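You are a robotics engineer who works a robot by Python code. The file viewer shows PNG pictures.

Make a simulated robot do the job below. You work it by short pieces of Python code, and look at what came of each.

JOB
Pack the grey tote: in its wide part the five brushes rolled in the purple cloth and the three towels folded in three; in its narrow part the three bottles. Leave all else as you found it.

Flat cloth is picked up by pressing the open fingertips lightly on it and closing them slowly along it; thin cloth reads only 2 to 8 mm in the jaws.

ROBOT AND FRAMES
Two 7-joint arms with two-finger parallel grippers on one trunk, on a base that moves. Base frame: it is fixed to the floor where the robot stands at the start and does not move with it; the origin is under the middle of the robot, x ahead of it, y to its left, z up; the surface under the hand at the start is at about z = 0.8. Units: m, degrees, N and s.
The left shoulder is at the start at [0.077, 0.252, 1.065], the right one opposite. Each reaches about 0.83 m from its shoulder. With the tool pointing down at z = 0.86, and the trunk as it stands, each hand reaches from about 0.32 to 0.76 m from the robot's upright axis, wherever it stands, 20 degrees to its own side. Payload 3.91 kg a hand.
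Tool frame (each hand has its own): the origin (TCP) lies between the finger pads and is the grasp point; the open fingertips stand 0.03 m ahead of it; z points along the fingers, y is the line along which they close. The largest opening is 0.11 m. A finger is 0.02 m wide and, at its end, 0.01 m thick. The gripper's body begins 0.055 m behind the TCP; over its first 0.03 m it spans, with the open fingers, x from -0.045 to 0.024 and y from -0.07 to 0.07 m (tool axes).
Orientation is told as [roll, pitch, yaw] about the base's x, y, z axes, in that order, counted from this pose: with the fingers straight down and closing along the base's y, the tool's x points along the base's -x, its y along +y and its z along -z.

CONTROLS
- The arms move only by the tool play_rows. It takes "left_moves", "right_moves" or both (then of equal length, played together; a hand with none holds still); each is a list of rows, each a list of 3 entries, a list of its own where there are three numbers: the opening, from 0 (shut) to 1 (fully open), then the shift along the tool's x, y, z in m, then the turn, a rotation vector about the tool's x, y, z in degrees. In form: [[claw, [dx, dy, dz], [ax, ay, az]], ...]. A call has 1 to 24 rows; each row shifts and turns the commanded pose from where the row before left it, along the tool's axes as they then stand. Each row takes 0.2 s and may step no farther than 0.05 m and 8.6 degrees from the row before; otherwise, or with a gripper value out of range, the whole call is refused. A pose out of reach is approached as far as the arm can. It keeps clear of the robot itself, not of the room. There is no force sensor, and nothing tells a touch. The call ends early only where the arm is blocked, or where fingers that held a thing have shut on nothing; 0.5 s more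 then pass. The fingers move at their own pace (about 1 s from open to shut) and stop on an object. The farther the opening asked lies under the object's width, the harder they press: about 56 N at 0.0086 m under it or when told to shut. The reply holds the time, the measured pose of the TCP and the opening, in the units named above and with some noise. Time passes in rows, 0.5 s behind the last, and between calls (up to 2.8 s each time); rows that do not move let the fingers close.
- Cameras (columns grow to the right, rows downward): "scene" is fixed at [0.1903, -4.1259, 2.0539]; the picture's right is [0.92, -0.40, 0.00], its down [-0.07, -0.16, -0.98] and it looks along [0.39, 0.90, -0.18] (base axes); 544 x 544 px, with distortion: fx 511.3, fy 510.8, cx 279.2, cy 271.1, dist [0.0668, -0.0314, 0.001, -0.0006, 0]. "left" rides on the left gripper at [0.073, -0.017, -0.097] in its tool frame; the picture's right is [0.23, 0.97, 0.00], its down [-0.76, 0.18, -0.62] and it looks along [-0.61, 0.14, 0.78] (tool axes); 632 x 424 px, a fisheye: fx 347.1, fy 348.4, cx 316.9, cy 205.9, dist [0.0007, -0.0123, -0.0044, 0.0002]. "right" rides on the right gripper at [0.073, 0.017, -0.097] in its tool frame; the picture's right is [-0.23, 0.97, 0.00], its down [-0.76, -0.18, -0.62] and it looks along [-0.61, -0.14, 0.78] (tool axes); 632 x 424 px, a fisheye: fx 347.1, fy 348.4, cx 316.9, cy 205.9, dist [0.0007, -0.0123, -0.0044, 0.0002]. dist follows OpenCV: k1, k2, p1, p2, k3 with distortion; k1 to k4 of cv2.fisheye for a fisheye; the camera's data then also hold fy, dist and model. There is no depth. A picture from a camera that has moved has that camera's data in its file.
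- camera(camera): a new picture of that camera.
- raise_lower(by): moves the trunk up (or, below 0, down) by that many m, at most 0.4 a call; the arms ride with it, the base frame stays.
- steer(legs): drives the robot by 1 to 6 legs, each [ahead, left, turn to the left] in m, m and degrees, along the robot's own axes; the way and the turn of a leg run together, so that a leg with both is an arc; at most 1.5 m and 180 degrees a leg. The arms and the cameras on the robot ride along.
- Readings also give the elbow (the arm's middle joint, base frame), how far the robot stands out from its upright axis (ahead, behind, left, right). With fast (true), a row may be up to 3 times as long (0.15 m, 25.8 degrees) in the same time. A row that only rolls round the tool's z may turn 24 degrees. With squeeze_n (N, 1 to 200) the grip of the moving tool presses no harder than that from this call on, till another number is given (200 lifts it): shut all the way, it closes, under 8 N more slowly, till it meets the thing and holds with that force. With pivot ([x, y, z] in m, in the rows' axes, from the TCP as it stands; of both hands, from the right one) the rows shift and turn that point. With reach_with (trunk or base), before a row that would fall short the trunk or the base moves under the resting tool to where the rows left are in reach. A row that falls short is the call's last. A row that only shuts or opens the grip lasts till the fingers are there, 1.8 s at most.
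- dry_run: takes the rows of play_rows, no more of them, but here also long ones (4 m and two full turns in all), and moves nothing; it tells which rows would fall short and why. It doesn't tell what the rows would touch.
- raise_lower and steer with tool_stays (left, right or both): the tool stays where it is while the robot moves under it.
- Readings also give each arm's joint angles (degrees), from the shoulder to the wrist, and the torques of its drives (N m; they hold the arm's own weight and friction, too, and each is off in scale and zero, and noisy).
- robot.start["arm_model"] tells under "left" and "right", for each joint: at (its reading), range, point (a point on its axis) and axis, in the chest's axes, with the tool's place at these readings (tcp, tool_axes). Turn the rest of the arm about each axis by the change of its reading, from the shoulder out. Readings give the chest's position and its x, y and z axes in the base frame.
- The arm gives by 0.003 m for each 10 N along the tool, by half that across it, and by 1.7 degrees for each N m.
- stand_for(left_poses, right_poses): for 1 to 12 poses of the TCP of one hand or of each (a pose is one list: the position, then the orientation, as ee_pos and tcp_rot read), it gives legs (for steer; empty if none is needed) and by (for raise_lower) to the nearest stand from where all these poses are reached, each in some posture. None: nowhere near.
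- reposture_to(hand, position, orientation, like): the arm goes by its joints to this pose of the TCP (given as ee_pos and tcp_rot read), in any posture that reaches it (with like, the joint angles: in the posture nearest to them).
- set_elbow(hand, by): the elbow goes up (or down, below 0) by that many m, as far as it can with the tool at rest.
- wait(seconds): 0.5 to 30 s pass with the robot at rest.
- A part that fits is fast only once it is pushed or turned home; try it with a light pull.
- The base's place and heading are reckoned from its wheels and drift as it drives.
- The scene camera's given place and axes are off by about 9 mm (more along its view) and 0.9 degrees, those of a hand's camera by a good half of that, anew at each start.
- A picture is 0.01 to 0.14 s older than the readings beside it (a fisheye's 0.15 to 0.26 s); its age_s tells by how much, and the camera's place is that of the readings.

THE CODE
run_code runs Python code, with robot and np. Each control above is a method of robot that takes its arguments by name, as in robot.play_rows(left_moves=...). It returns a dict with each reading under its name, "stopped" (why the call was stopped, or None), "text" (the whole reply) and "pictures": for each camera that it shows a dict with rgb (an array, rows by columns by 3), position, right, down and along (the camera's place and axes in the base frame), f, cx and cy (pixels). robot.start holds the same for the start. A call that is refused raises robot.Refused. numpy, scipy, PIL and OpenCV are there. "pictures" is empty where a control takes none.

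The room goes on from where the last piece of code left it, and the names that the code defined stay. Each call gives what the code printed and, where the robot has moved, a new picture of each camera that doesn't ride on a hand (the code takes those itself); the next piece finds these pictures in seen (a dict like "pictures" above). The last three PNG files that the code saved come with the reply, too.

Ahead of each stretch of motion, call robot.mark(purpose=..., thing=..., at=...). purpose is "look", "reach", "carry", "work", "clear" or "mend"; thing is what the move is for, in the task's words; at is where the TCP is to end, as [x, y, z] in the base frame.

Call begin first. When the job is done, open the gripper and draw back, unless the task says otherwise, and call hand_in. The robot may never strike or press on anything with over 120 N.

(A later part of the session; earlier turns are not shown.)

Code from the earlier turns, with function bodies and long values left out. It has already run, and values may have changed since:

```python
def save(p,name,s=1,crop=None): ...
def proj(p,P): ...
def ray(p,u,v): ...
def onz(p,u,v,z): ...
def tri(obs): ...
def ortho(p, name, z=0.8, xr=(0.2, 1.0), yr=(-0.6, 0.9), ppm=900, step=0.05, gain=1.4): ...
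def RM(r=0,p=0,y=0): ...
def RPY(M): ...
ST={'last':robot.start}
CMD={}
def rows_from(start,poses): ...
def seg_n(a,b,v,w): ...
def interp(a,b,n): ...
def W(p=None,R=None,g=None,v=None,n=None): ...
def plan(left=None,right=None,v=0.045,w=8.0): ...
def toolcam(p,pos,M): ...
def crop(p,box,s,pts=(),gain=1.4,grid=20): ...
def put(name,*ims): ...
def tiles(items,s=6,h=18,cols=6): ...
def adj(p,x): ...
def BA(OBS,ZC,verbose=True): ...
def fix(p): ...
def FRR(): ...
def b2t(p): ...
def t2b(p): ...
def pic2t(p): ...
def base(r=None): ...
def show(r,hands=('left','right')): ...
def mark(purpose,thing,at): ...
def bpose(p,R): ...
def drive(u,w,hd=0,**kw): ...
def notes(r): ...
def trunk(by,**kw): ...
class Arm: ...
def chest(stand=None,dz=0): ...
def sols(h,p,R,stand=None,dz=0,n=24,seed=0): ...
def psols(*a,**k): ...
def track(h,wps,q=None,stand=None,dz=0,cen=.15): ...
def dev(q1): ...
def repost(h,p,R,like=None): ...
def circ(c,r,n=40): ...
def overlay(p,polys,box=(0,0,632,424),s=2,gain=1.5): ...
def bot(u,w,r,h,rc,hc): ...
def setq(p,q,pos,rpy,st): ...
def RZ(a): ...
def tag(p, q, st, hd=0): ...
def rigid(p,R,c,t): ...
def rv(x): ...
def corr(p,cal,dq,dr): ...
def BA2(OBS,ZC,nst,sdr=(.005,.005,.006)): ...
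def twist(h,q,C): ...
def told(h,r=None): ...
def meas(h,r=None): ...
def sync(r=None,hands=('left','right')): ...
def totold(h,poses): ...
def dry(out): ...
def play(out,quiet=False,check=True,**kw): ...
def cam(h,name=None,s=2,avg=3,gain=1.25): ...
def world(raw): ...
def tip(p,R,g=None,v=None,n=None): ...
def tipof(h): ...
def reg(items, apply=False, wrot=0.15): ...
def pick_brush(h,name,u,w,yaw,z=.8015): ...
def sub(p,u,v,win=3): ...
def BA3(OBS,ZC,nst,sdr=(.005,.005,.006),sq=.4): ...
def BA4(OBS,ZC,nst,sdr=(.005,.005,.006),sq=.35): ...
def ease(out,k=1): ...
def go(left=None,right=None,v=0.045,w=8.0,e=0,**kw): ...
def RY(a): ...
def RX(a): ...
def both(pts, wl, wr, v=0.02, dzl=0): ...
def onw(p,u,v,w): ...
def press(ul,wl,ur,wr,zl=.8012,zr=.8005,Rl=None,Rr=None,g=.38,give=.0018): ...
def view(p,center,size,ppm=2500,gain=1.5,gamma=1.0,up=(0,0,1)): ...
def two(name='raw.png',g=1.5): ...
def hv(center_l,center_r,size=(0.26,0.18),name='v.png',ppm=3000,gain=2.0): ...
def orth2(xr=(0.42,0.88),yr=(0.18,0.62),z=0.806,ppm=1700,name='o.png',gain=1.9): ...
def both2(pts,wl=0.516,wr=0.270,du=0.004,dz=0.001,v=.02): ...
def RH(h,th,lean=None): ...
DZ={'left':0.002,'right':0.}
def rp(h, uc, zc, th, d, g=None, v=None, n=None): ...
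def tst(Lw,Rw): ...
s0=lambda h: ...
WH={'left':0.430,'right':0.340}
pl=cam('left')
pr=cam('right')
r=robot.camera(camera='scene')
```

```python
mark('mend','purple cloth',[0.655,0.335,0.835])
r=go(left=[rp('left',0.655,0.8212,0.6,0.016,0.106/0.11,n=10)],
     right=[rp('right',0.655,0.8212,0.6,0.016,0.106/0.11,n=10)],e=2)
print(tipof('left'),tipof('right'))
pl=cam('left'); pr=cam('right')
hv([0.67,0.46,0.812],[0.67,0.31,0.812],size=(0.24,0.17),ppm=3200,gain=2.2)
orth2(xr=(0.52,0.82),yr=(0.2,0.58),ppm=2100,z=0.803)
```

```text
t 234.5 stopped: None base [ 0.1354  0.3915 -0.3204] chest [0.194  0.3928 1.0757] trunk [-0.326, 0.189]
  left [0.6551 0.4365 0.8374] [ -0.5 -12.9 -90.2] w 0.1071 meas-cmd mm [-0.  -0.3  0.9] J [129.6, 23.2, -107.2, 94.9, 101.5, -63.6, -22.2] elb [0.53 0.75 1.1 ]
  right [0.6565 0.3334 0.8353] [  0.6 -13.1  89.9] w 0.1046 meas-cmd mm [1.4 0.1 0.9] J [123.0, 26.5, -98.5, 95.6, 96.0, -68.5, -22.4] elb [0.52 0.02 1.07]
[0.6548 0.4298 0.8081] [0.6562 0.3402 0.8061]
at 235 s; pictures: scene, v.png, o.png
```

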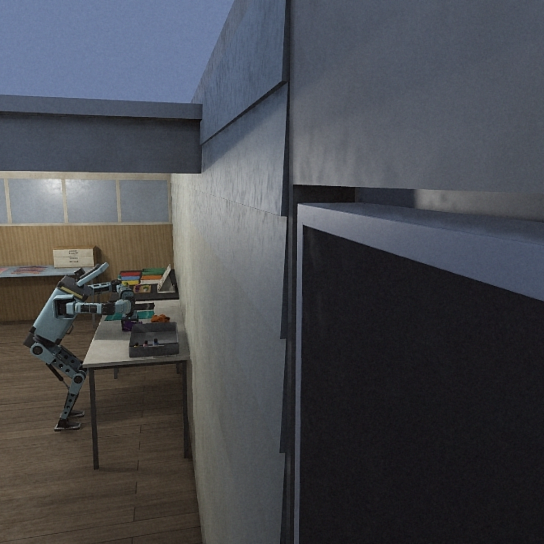

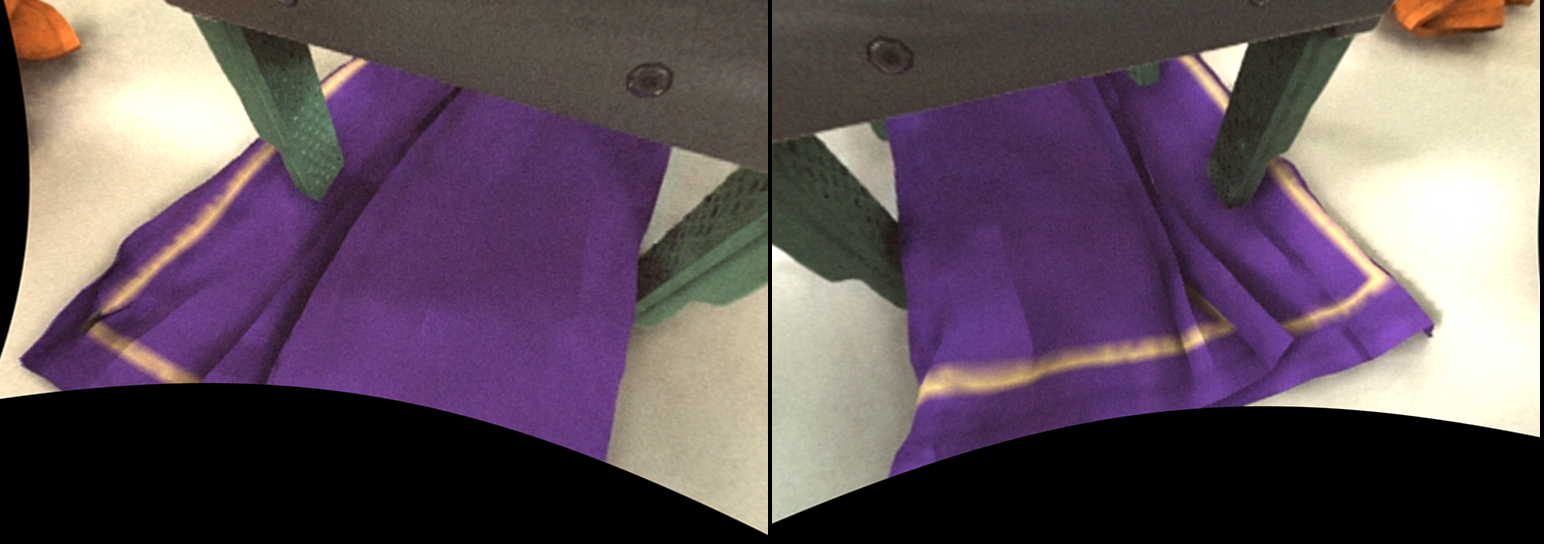

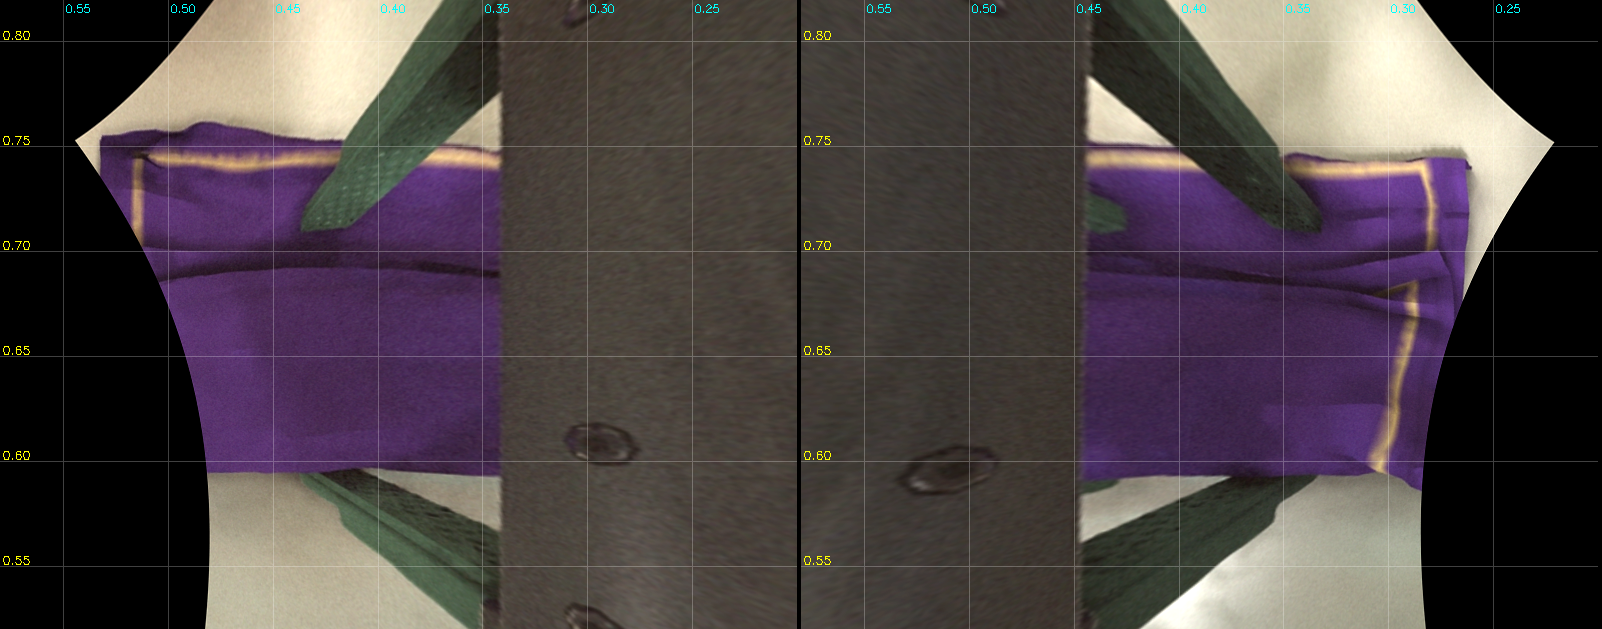

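```python
mark('work','brushes in the purple cloth',[0.62,0.335,0.839])
r=go(left=[rp('left',0.652,0.8262,0.6,0.016,n=1),rp('left',0.598+0.033,0.8262,1.5,0.016,0.066/0.11,n=6)],
     right=[rp('right',0.651,0.8262,0.6,0.016,n=1),rp('right',0.597+0.033,0.8262,1.5,0.016,0.066/0.11,n=6)],e=2,squeeze_n=20)
print(tipof('left'),tipof('right'))
pl=cam('left'); pr=cam('right')
hv([0.66,0.46,0.812],[0.66,0.31,0.812],size=(0.24,0.17),ppm=3200,gain=2.2)
orth2(xr=(0.52,0.82),yr=(0.2,0.58),ppm=2100,z=0.803)
```

```text
t 237.8 stopped: None base [ 0.1354  0.3915 -0.3204] chest [0.1946 0.393  1.0735] trunk [-0.326, 0.189]
  left [0.6317 0.4366 0.8412] [ -1.5 -13.  -89.7] w 0.0664 meas-cmd mm [ 0.3 -0.1 -0.2] J [131.8, 24.4, -108.4, 100.3, 102.1, -62.5, -18.1] elb [0.52 0.76 1.11]
  right [0.6322 0.334  0.8409] [  1.3 -12.9  89.8] w 0.0661 meas-cmd mm [1.9 0.8 1.5] J [124.8, 27.9, -99.2, 101.1, 96.4, -68.4, -18.3] elb [0.52 0.01 1.07]
[0.631  0.4299 0.812 ] [0.6316 0.3408 0.8117]
at 238 s; pictures: scene, v.png, o.png
```

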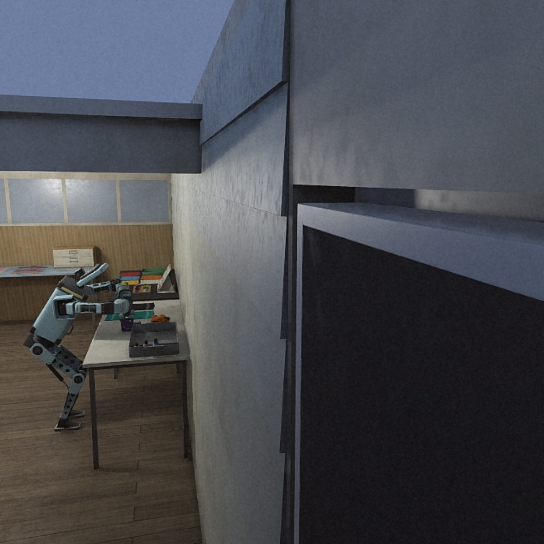

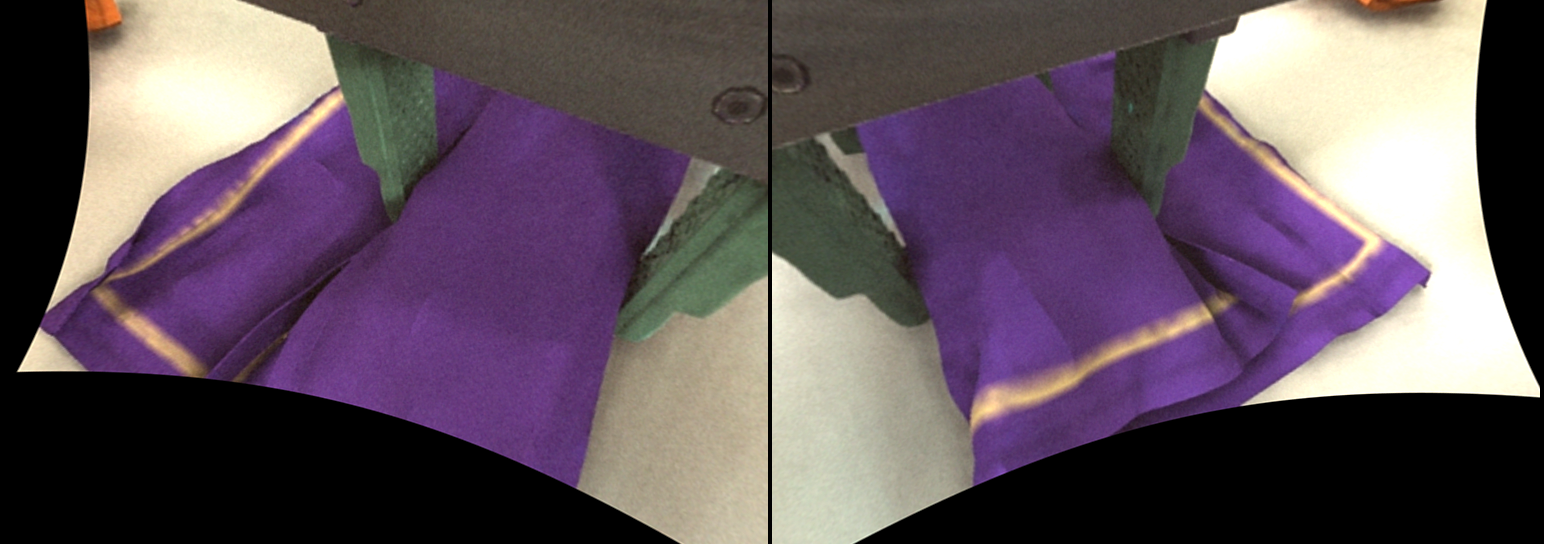

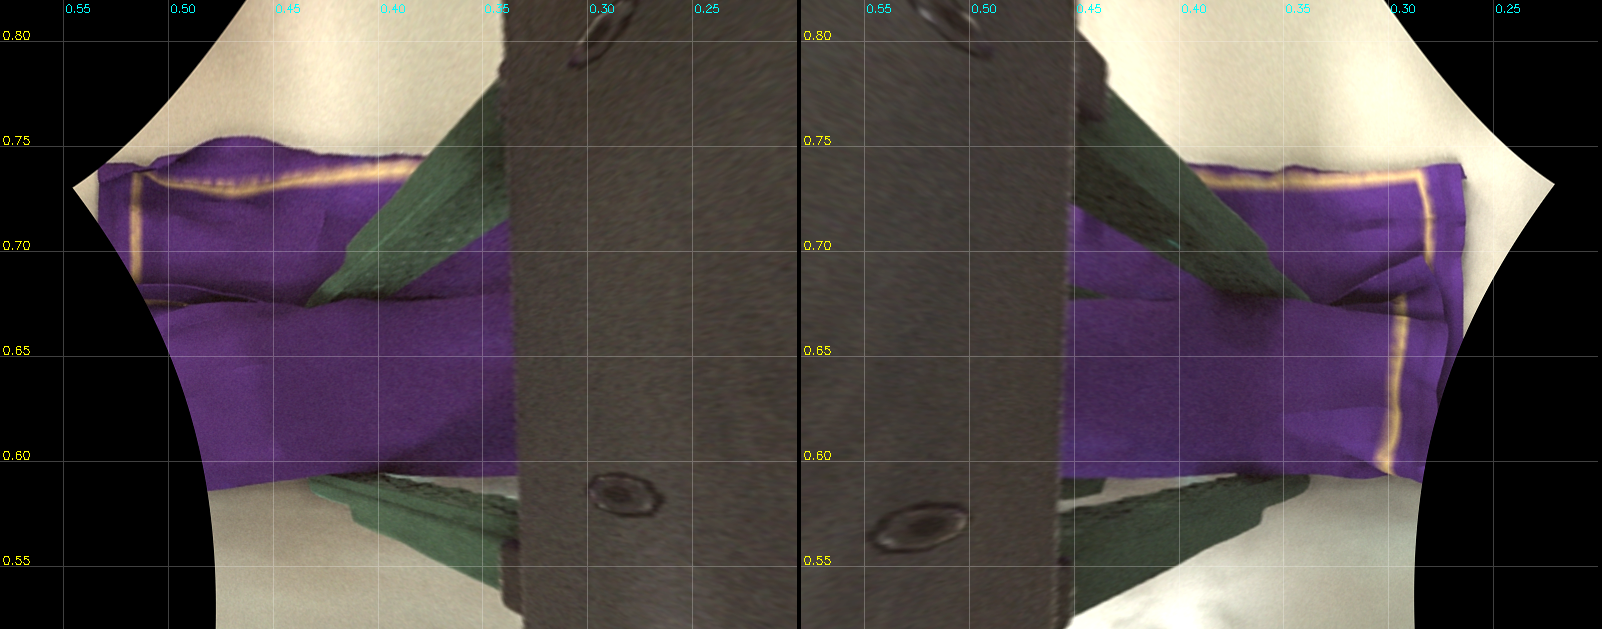

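```python
r=go(left=[rp('left',0.598+0.017,0.8262,2,0.016,0.030/0.11,n=6)],
     right=[rp('right',0.597+0.017,0.8262,2,0.016,0.030/0.11,n=6)],e=2,squeeze_n=20)
print(tipof('left'),tipof('right'))
pl=cam('left'); pr=cam('right')
hv([0.65,0.46,0.812],[0.65,0.31,0.812],size=(0.24,0.17),ppm=3200,gain=2.2)
orth2(xr=(0.52,0.82),yr=(0.2,0.58),ppm=2100,z=0.803)
```

```text
t 240.1 stopped: None base [ 0.1353  0.3915 -0.3204] chest [0.1946 0.3931 1.0734] trunk [-0.326, 0.189]
  left [0.6154 0.4371 0.8406] [ -2.  -13.2 -89.4] w 0.0463 meas-cmd mm [-0.1  0.3 -0.9] J [131.9, 25.4, -108.4, 103.7, 101.1, -62.1, -15.4] elb [0.52 0.76 1.11]
  right [0.6155 0.3342 0.8399] [  1.5 -12.9  89.7] w 0.0468 meas-cmd mm [1.  0.9 0.5] J [124.7, 28.8, -99.2, 104.7, 95.5, -68.4, -15.4] elb [0.52 0.01 1.07]
[0.6144 0.4302 0.8114] [0.6147 0.3409 0.8106]
at 242 s; pictures: scene, v.png, o.png
```

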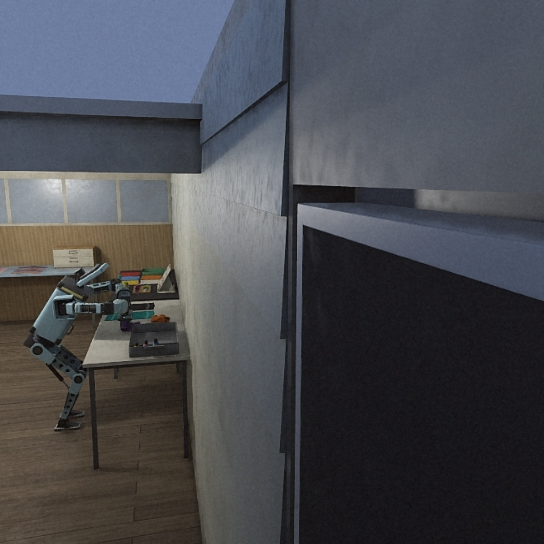

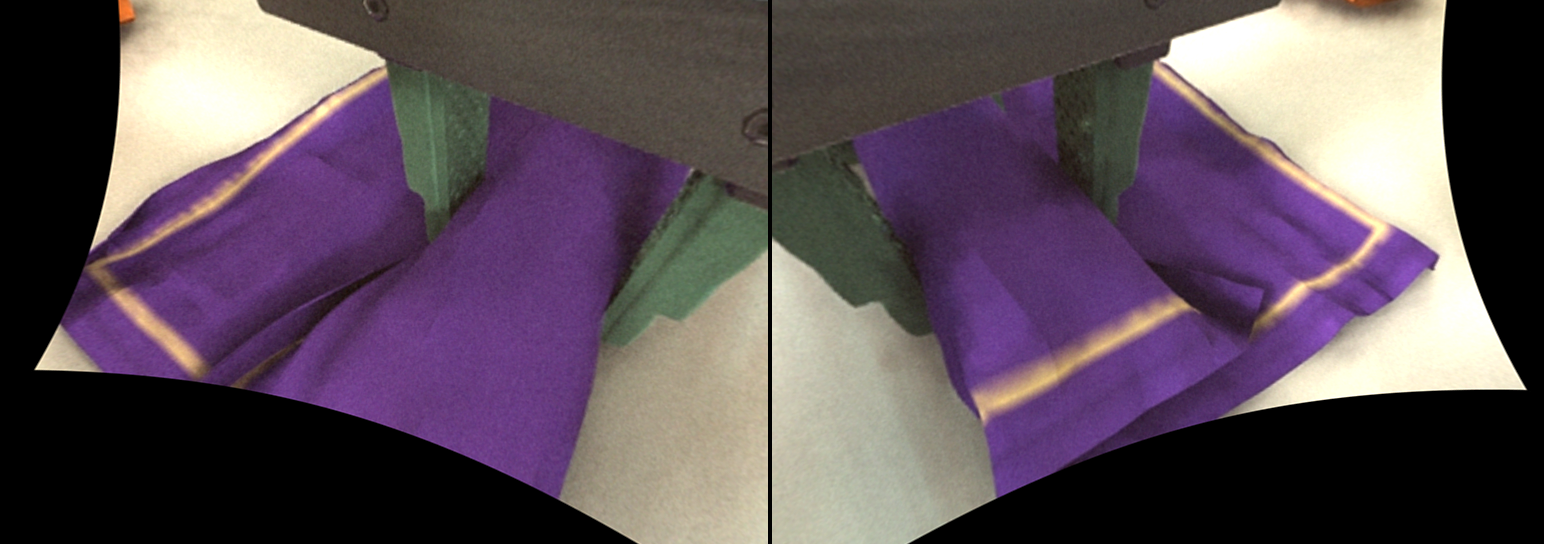

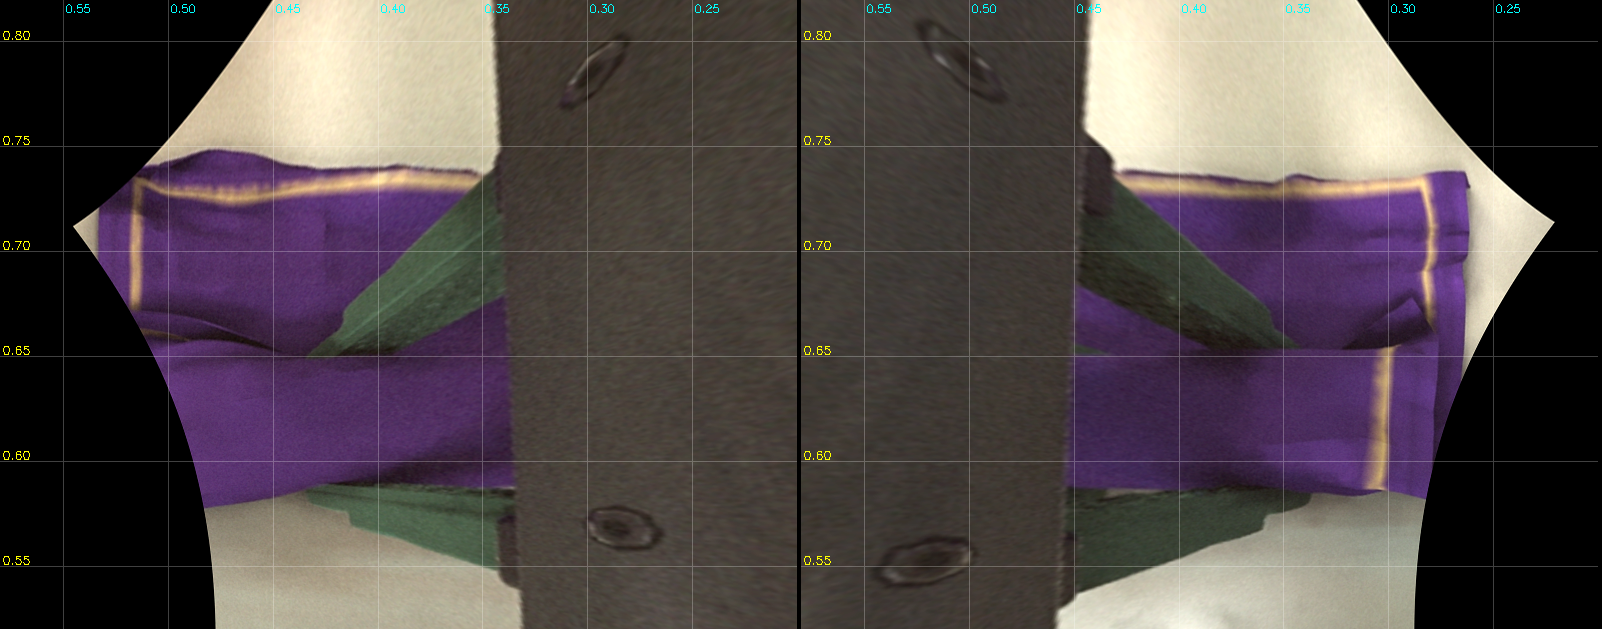

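```python
def tp(h,u,z,th,g=None,v=None,n=None): return tip([u,WH[h],z+DZ[h]],RH(h,th),g,v,n)
mark('work','brushes in the purple cloth',[0.638,0.335,0.85])
def s1(h):
    o=[]
    for th in (9,16,24,32,40):
        a=np.radians(th);o.append(tp(h,0.642-0.028*np.cos(a),0.8078+0.031*np.sin(a),th,n=1))
    return o
r=go(left=s1('left'),right=s1('right'),w=8.4,e=2)
print(tipof('left'),tipof('right'))
pl=cam('left'); pr=cam('right')
hv([0.63,0.46,0.822],[0.63,0.31,0.822],size=(0.22,0.17),ppm=3500,gain=2.4)
```

```text
t 244.7 stopped: None base [ 0.1353  0.3915 -0.3204] chest [0.1947 0.393  1.0736] trunk [-0.326, 0.189]
  left [0.6398 0.4369 0.8513] [-40.8 -10.1 -81.6] w 0.0466 meas-cmd mm [ 0.4  0.2 -0.8] J [121.4, 13.3, -102.2, 63.8, 134.0, -94.5, -37.8] elb [0.54 0.69 1.05]
  right [0.6404 0.3339 0.8505] [40.5 -9.9 81.8] w 0.0469 meas-cmd mm [1.  0.6 0.4] J [117.3, 15.5, -94.0, 64.7, 127.3, -97.1, -35.6] elb [0.54 0.08 1.03]
[0.621  0.4301 0.8289] [0.6216 0.3405 0.8281]
at 245 s; pictures: scene, v.png
```

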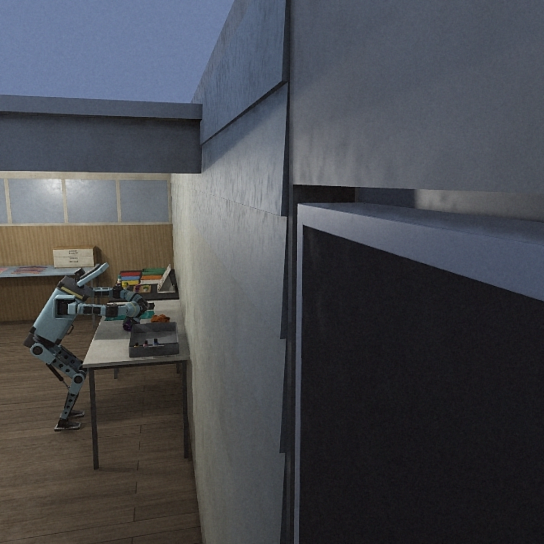

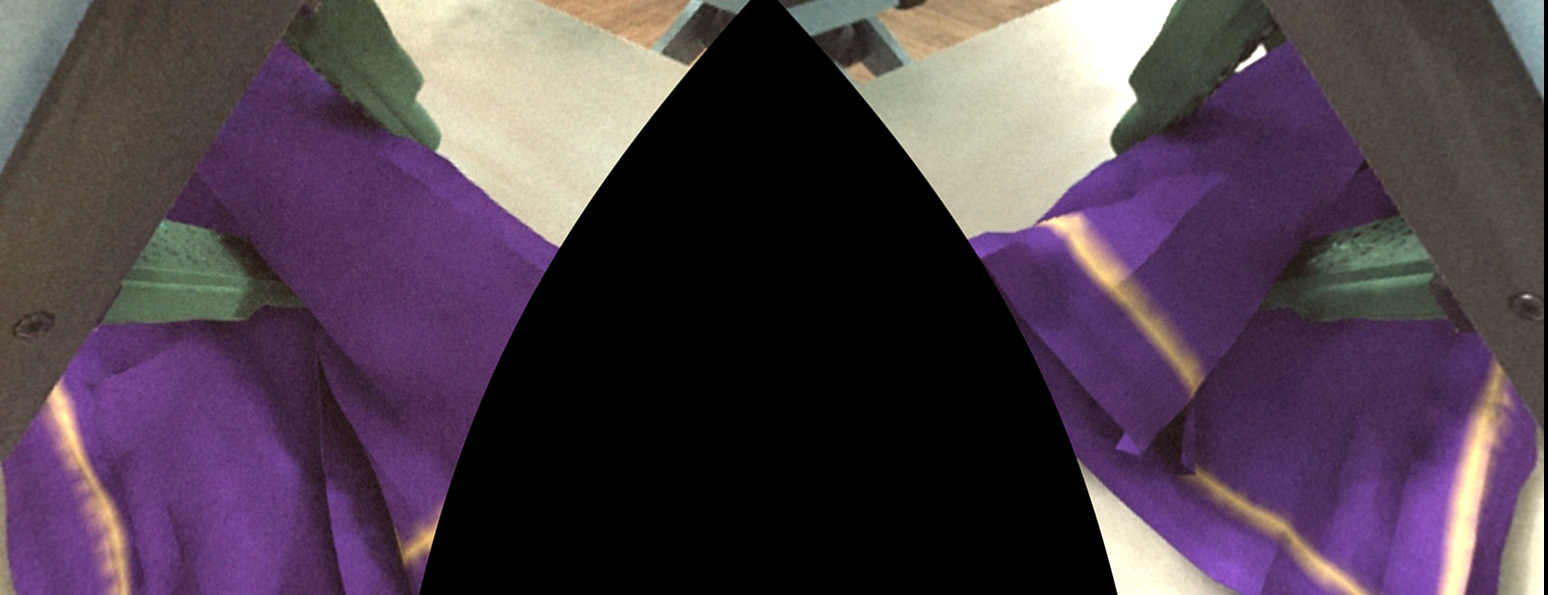

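```python
mark('work','brushes in the purple cloth',[0.617,0.335,0.844])
r=go(right=[tp('right',0.617,0.837,39,0.068/0.11,n=2),tp('right',0.620,0.827,15,n=3),tp('right',0.623,0.8175,-12,n=4),tp('right',0.623,0.8150,-12,0.028/0.11,n=4)],squeeze_n=12,e=2)
print(tipof('left'),tipof('right'),r['left_width'])
pl=cam('left'); pr=cam('right')
hv([0.63,0.44,0.822],[0.63,0.33,0.822],size=(0.22,0.17),ppm=3500,gain=2.4)
```

```text
t 249.8 stopped: None base [ 0.1354  0.3915 -0.3204] chest [0.1946 0.3931 1.0741] trunk [-0.326, 0.189]
  right [0.6189 0.3334 0.8445] [-12.5 -12.5  92.3] w 0.0358 meas-cmd mm [2.  0.1 0.9] J [128.2, 30.3, -103.4, 113.8, 79.5, -63.3, -4.3] elb [ 0.51 -0.    1.09]
[0.6204 0.4302 0.8287] [0.6252 0.34   0.8159] 0.0468
at 250 s; pictures: scene, v.png
```

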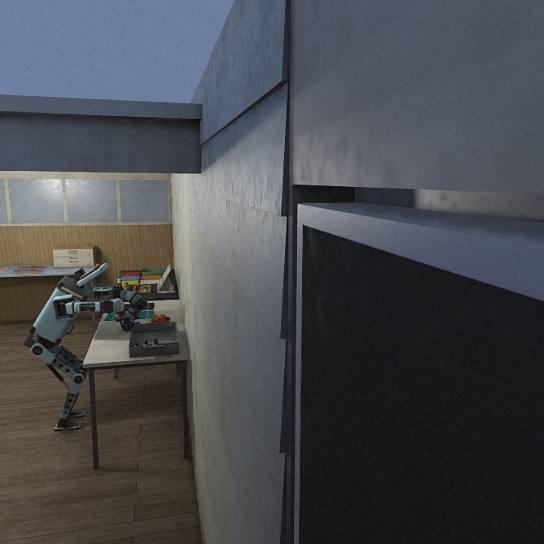

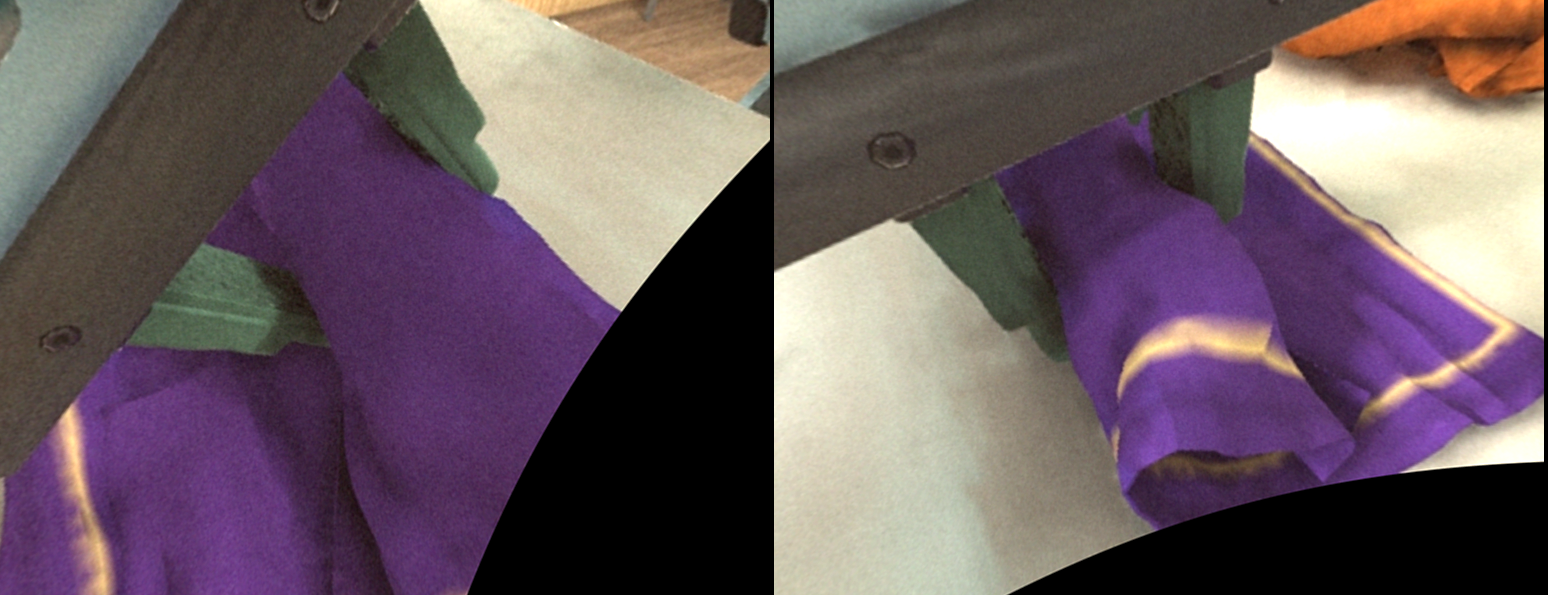

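```python
mark('work','brushes in the purple cloth',[0.646,0.335,0.848])
Lw=[tp('left',0.616,0.838,39,0.072/0.11,n=3),tp('left',0.622,0.828,20,n=3),tp('left',0.631,0.821,0,n=3),tp('left',0.645,0.8275,-30,0.064/0.11,n=4),tp('left',0.6465,0.8235,-30,0.028/0.11,n=4)]
Rw=[W(n=3),tp('right',0.624,0.8105,2,n=3),tp('right',0.626,0.8160,17,n=3),tp('right',0.628,0.8245,38,n=4),W(n=4)]
r=go(left=Lw,right=Rw,squeeze_n=12,e=2)
print(tipof('left'),tipof('right'))
pl=cam('left'); pr=cam('right')
hv([0.64,0.45,0.825],[0.64,0.32,0.825],size=(0.22,0.17),ppm=3500,gain=2.4)
```

```text
NOTE ['stopped in row 17 (left hand): the held thing left the tool; the commanded pose is now the measured one']
t 255.8 stopped: stopped in row 17 (left hand): the held thing left the tool; the commanded pose is now the measured one base [ 0.1354  0.3915 -0.3204] chest [0.1946 0.3931 1.0736] trunk [-0.326, 0.188]
  left [0.6313 0.4357 0.8523] [ 30.7 -11.2 -96.9] w 0.0298 meas-cmd mm [-0.6 -1.1  1.5] J [138.6, 24.9, -117.0, 120.6, 57.6, -57.2, 15.5] elb [0.52 0.76 1.14]
  right [0.648  0.3342 0.8478] [ 38.6 -10.3  81.7] w 0.0288 meas-cmd mm [2.  0.9 0.3] J [118.0, 15.2, -95.3, 63.8, 127.0, -95.6, -36.8] elb [0.54 0.08 1.04]
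Traceback (most recent call last):
  File "code93", line 5, in <module>
    r=go(left=Lw,right=Rw,squeeze_n=12,e=2)
  File "code40", line 45, in go
    return play(o,**kw)
  File "code19", line 44, in play
    show(r,tuple(out)); sync(r,tuple(out)); raise RuntimeError('STOPPED %s'%r['stopped'])
                                            ^^^^^^^^^^^^^^^^^^^^^^^^^^^^^^^^^^^^^^^^^^^^^
RuntimeError: STOPPED stopped in row 17 (left hand): the held thing left the tool; the commanded pose is now the measured one
at 256 s; pictures: scene
```

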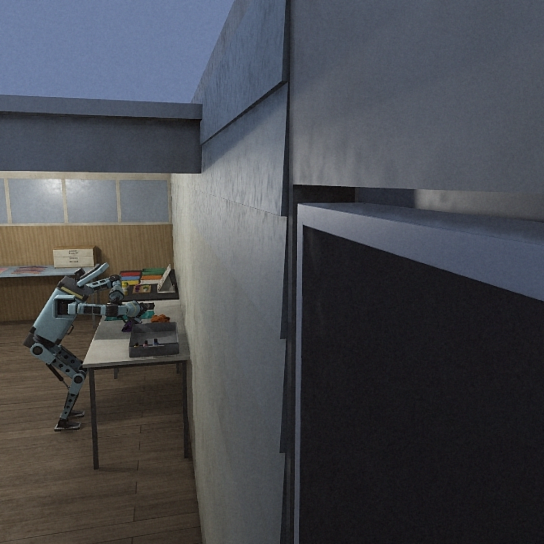

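```python
print(tipof('left'),tipof('right'),CMD['left'][2],CMD['right'][2])
pl=cam('left'); pr=cam('right')
hv([0.64,0.45,0.825],[0.64,0.32,0.825],size=(0.22,0.17),ppm=3500,gain=2.4)
two(g=2.0)
```

```text
[0.6459 0.4289 0.827 ] [0.63   0.3411 0.8248] 0.2545454545454546 0.2545454545454546
at 260 s; pictures: v.png, raw.png
```

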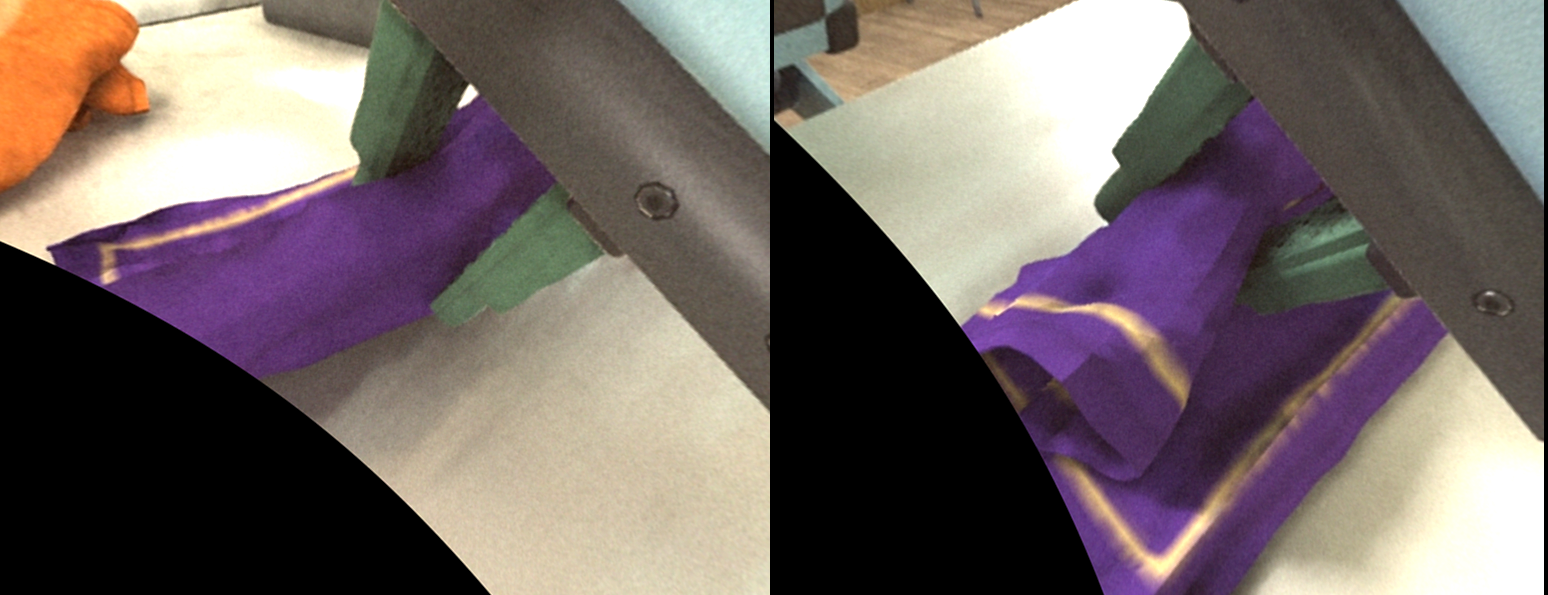

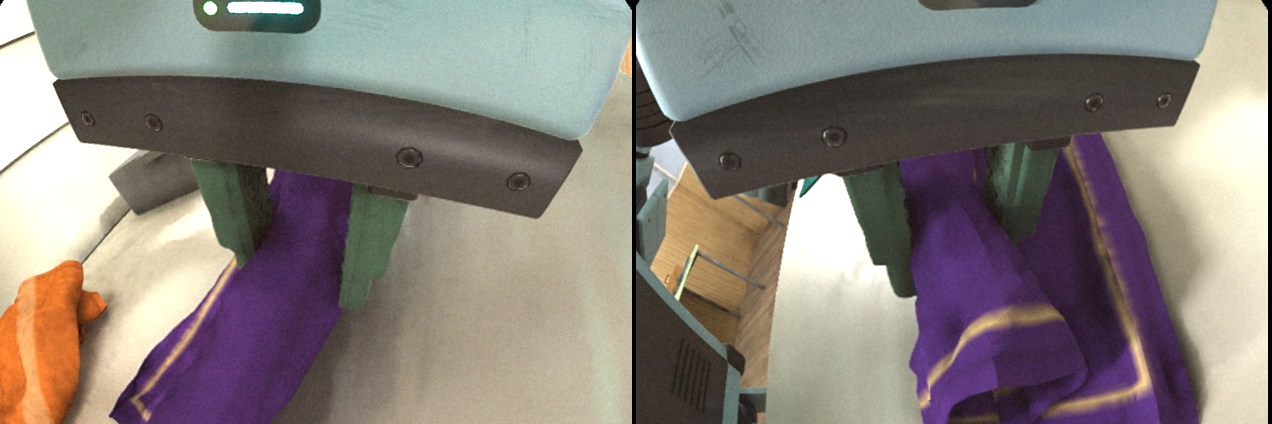

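```python
orth2(xr=(0.52,0.82),yr=(0.2,0.58),ppm=2100,z=0.803,gain=2.3)
put('v.png',view(pl,[0.65,0.46,0.82],(0.15,0.13),5200,3.0),view(pr,[0.65,0.31,0.82],(0.15,0.13),5200,3.0))
ps=cam('scene',avg=6)
put('s.png',view(ps,[0.64,0.38,0.84],(0.35,0.25),2400,2.5))
```

```text
at 260 s; pictures: o.png, v.png, s.png
```

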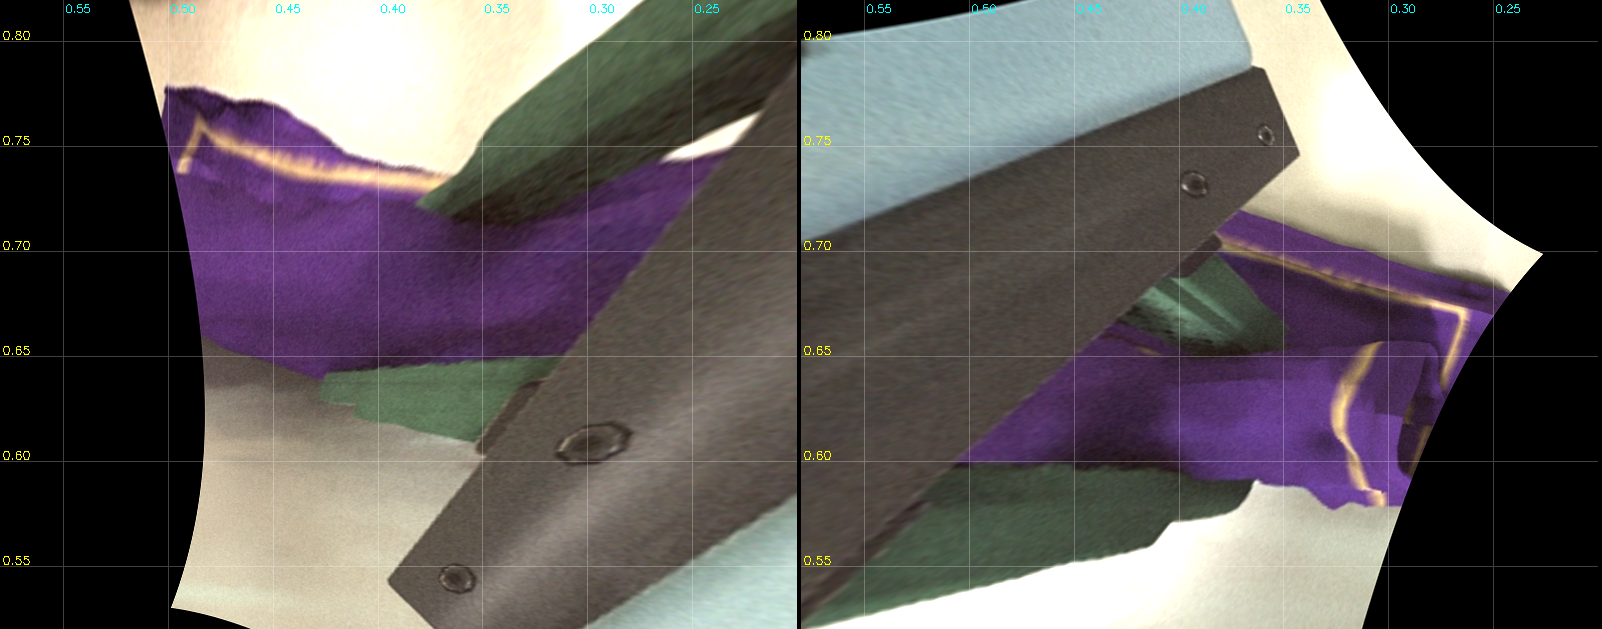

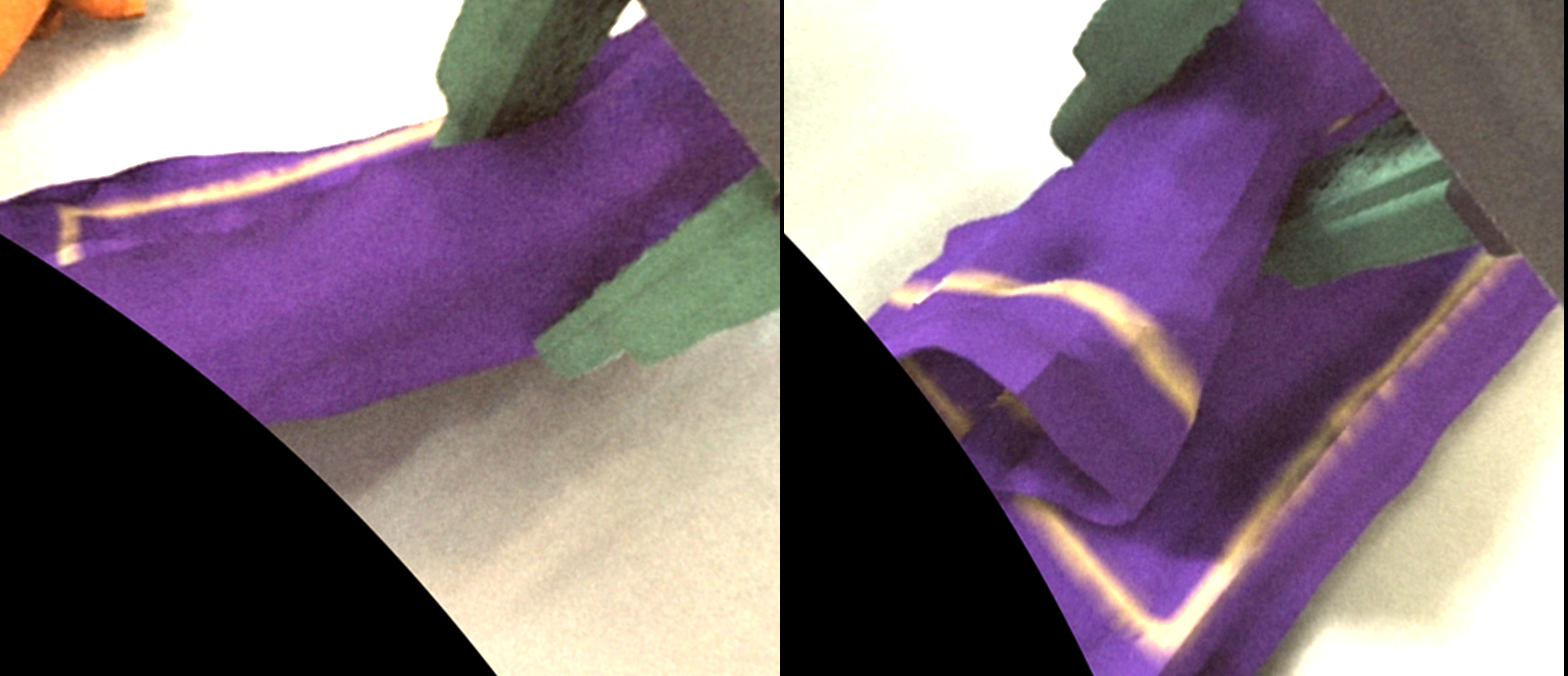

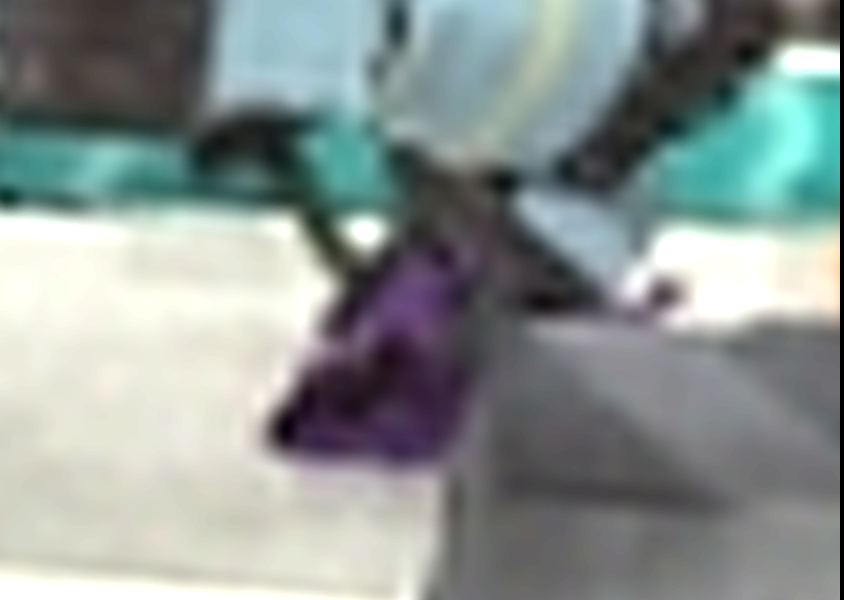

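```python
mark('work','brushes in the purple cloth',[0.646,0.437,0.85])
r=go(left=[W(g=0.020/0.11,n=3),tp('left',0.640,0.8165,-12,n=3),tp('left',0.634,0.8125,8,n=3),tp('left',0.630,0.8175,24,n=2),tp('left',0.627,0.8238,40,n=2)],
     right=[tp('right',0.618,0.838,38,0.068/0.11,n=3),tp('right',0.625,0.829,20,n=3),tp('right',0.633,0.822,0,n=3),tp('right',0.640,0.823,-15,n=2),tp('right',0.644,0.8275,-30,0.062/0.11,n=2)],squeeze_n=12,e=2)
print(tipof('left'),tipof('right'))
pl=cam('left'); pr=cam('right')
orth2(xr=(0.52,0.82),yr=(0.2,0.58),ppm=2100,z=0.803,gain=2.3)
hv([0.64,0.45,0.825],[0.64,0.32,0.825],size=(0.22,0.17),ppm=3500,gain=2.4)
```

```text
NOTE ['stopped in row 12 (left hand): the arm was blocked; the commanded pose is now the measured one']
t 262.9 stopped: stopped in row 12 (left hand): the arm was blocked; the commanded pose is now the measured one base [ 0.1354  0.3914 -0.3204] chest [0.1942 0.3928 1.0771] trunk [-0.327, 0.187]
  left [0.6456 0.4361 0.8562] [-20.1 -12.4 -85.4] w 0.0195 meas-cmd mm [-0.2 -0.6  8. ] J [128.7, 19.2, -106.4, 81.6, 122.8, -76.0, -32.8] elb [0.53 0.73 1.1 ]
  right [0.6328 0.333  0.8508] [-12.4 -12.5  92.6] w 0.0644 meas-cmd mm [ 3.5 -0.2 -2. ] J [128.2, 29.8, -103.0, 110.6, 81.6, -63.1, -7.9] elb [0.51 0.   1.09]
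Traceback (most recent call last):
  File "code96", line 3, in <module>
    r=go(left=[W(g=0.020/0.11,n=3),tp('left',0.640,0.8165,-12,n=3),tp('left',0.634,0.8125,8,n=3),tp('left',0.630,0.8175,24,n=2),tp('left',0.627,0.8238,40,n=2)],
  File "code40", line 45, in go
    return play(o,**kw)
  File "code19", line 44, in play
    show(r,tuple(out)); sync(r,tuple(out)); raise RuntimeError('STOPPED %s'%r['stopped'])
                                            ^^^^^^^^^^^^^^^^^^^^^^^^^^^^^^^^^^^^^^^^^^^^^
RuntimeError: STOPPED stopped in row 12 (left hand): the arm was blocked; the commanded pose is now the measured one
at 263 s; pictures: scene
```

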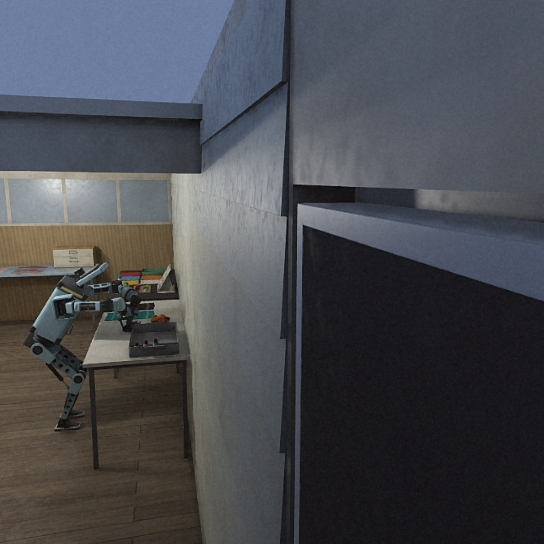

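```python
print(tipof('left'),tipof('right'),CMD['left'][2],CMD['right'][2]);print(ST['last']['text'][:600])
pl=cam('left'); pr=cam('right')
orth2(xr=(0.52,0.82),yr=(0.2,0.58),ppm=2100,z=0.803,gain=2.3)
hv([0.64,0.45,0.825],[0.64,0.33,0.825],size=(0.22,0.17),ppm=3500,gain=2.6)
```

```text
[0.6358 0.4293 0.8287] [0.639  0.3396 0.8222] 0.18181818181818182 0.5636363636363636
clock: 262.9
left_ee_pos: [0.7152, 0.3168, 0.857]
left_tcp_rot: [-20.3, -12.3, -95.6]
left_width: 0.0195
left_joint angles: [128.7, 19.2, -106.4, 81.6, 122.8, -76.0, -32.8]
left_joint torques: [18.63, 2.07, 5.36, -1.6, 0.15, 0.02, -0.05]
left_elbow: [0.658, 0.6219, 1.0958]
right_ee_pos: [0.6859, 0.2226, 0.8538]
right_tcp_rot: [-12.3, -13.8, 82.4]
right_width: 0.0644
right_joint angles: [128.2, 29.8, -103.0, 110.6, 81.6, -63.1, -7.9]
right_joint torques: [18.53, 0.3, 9.2, -0.77, -0.01, 0.07, -0.05]
right_elbow: [0.508, -0.089, 1.0929]
left joints allow a turn about the tool's z of: [140.0, -220
at 263 s; pictures: o.png, v.png
```

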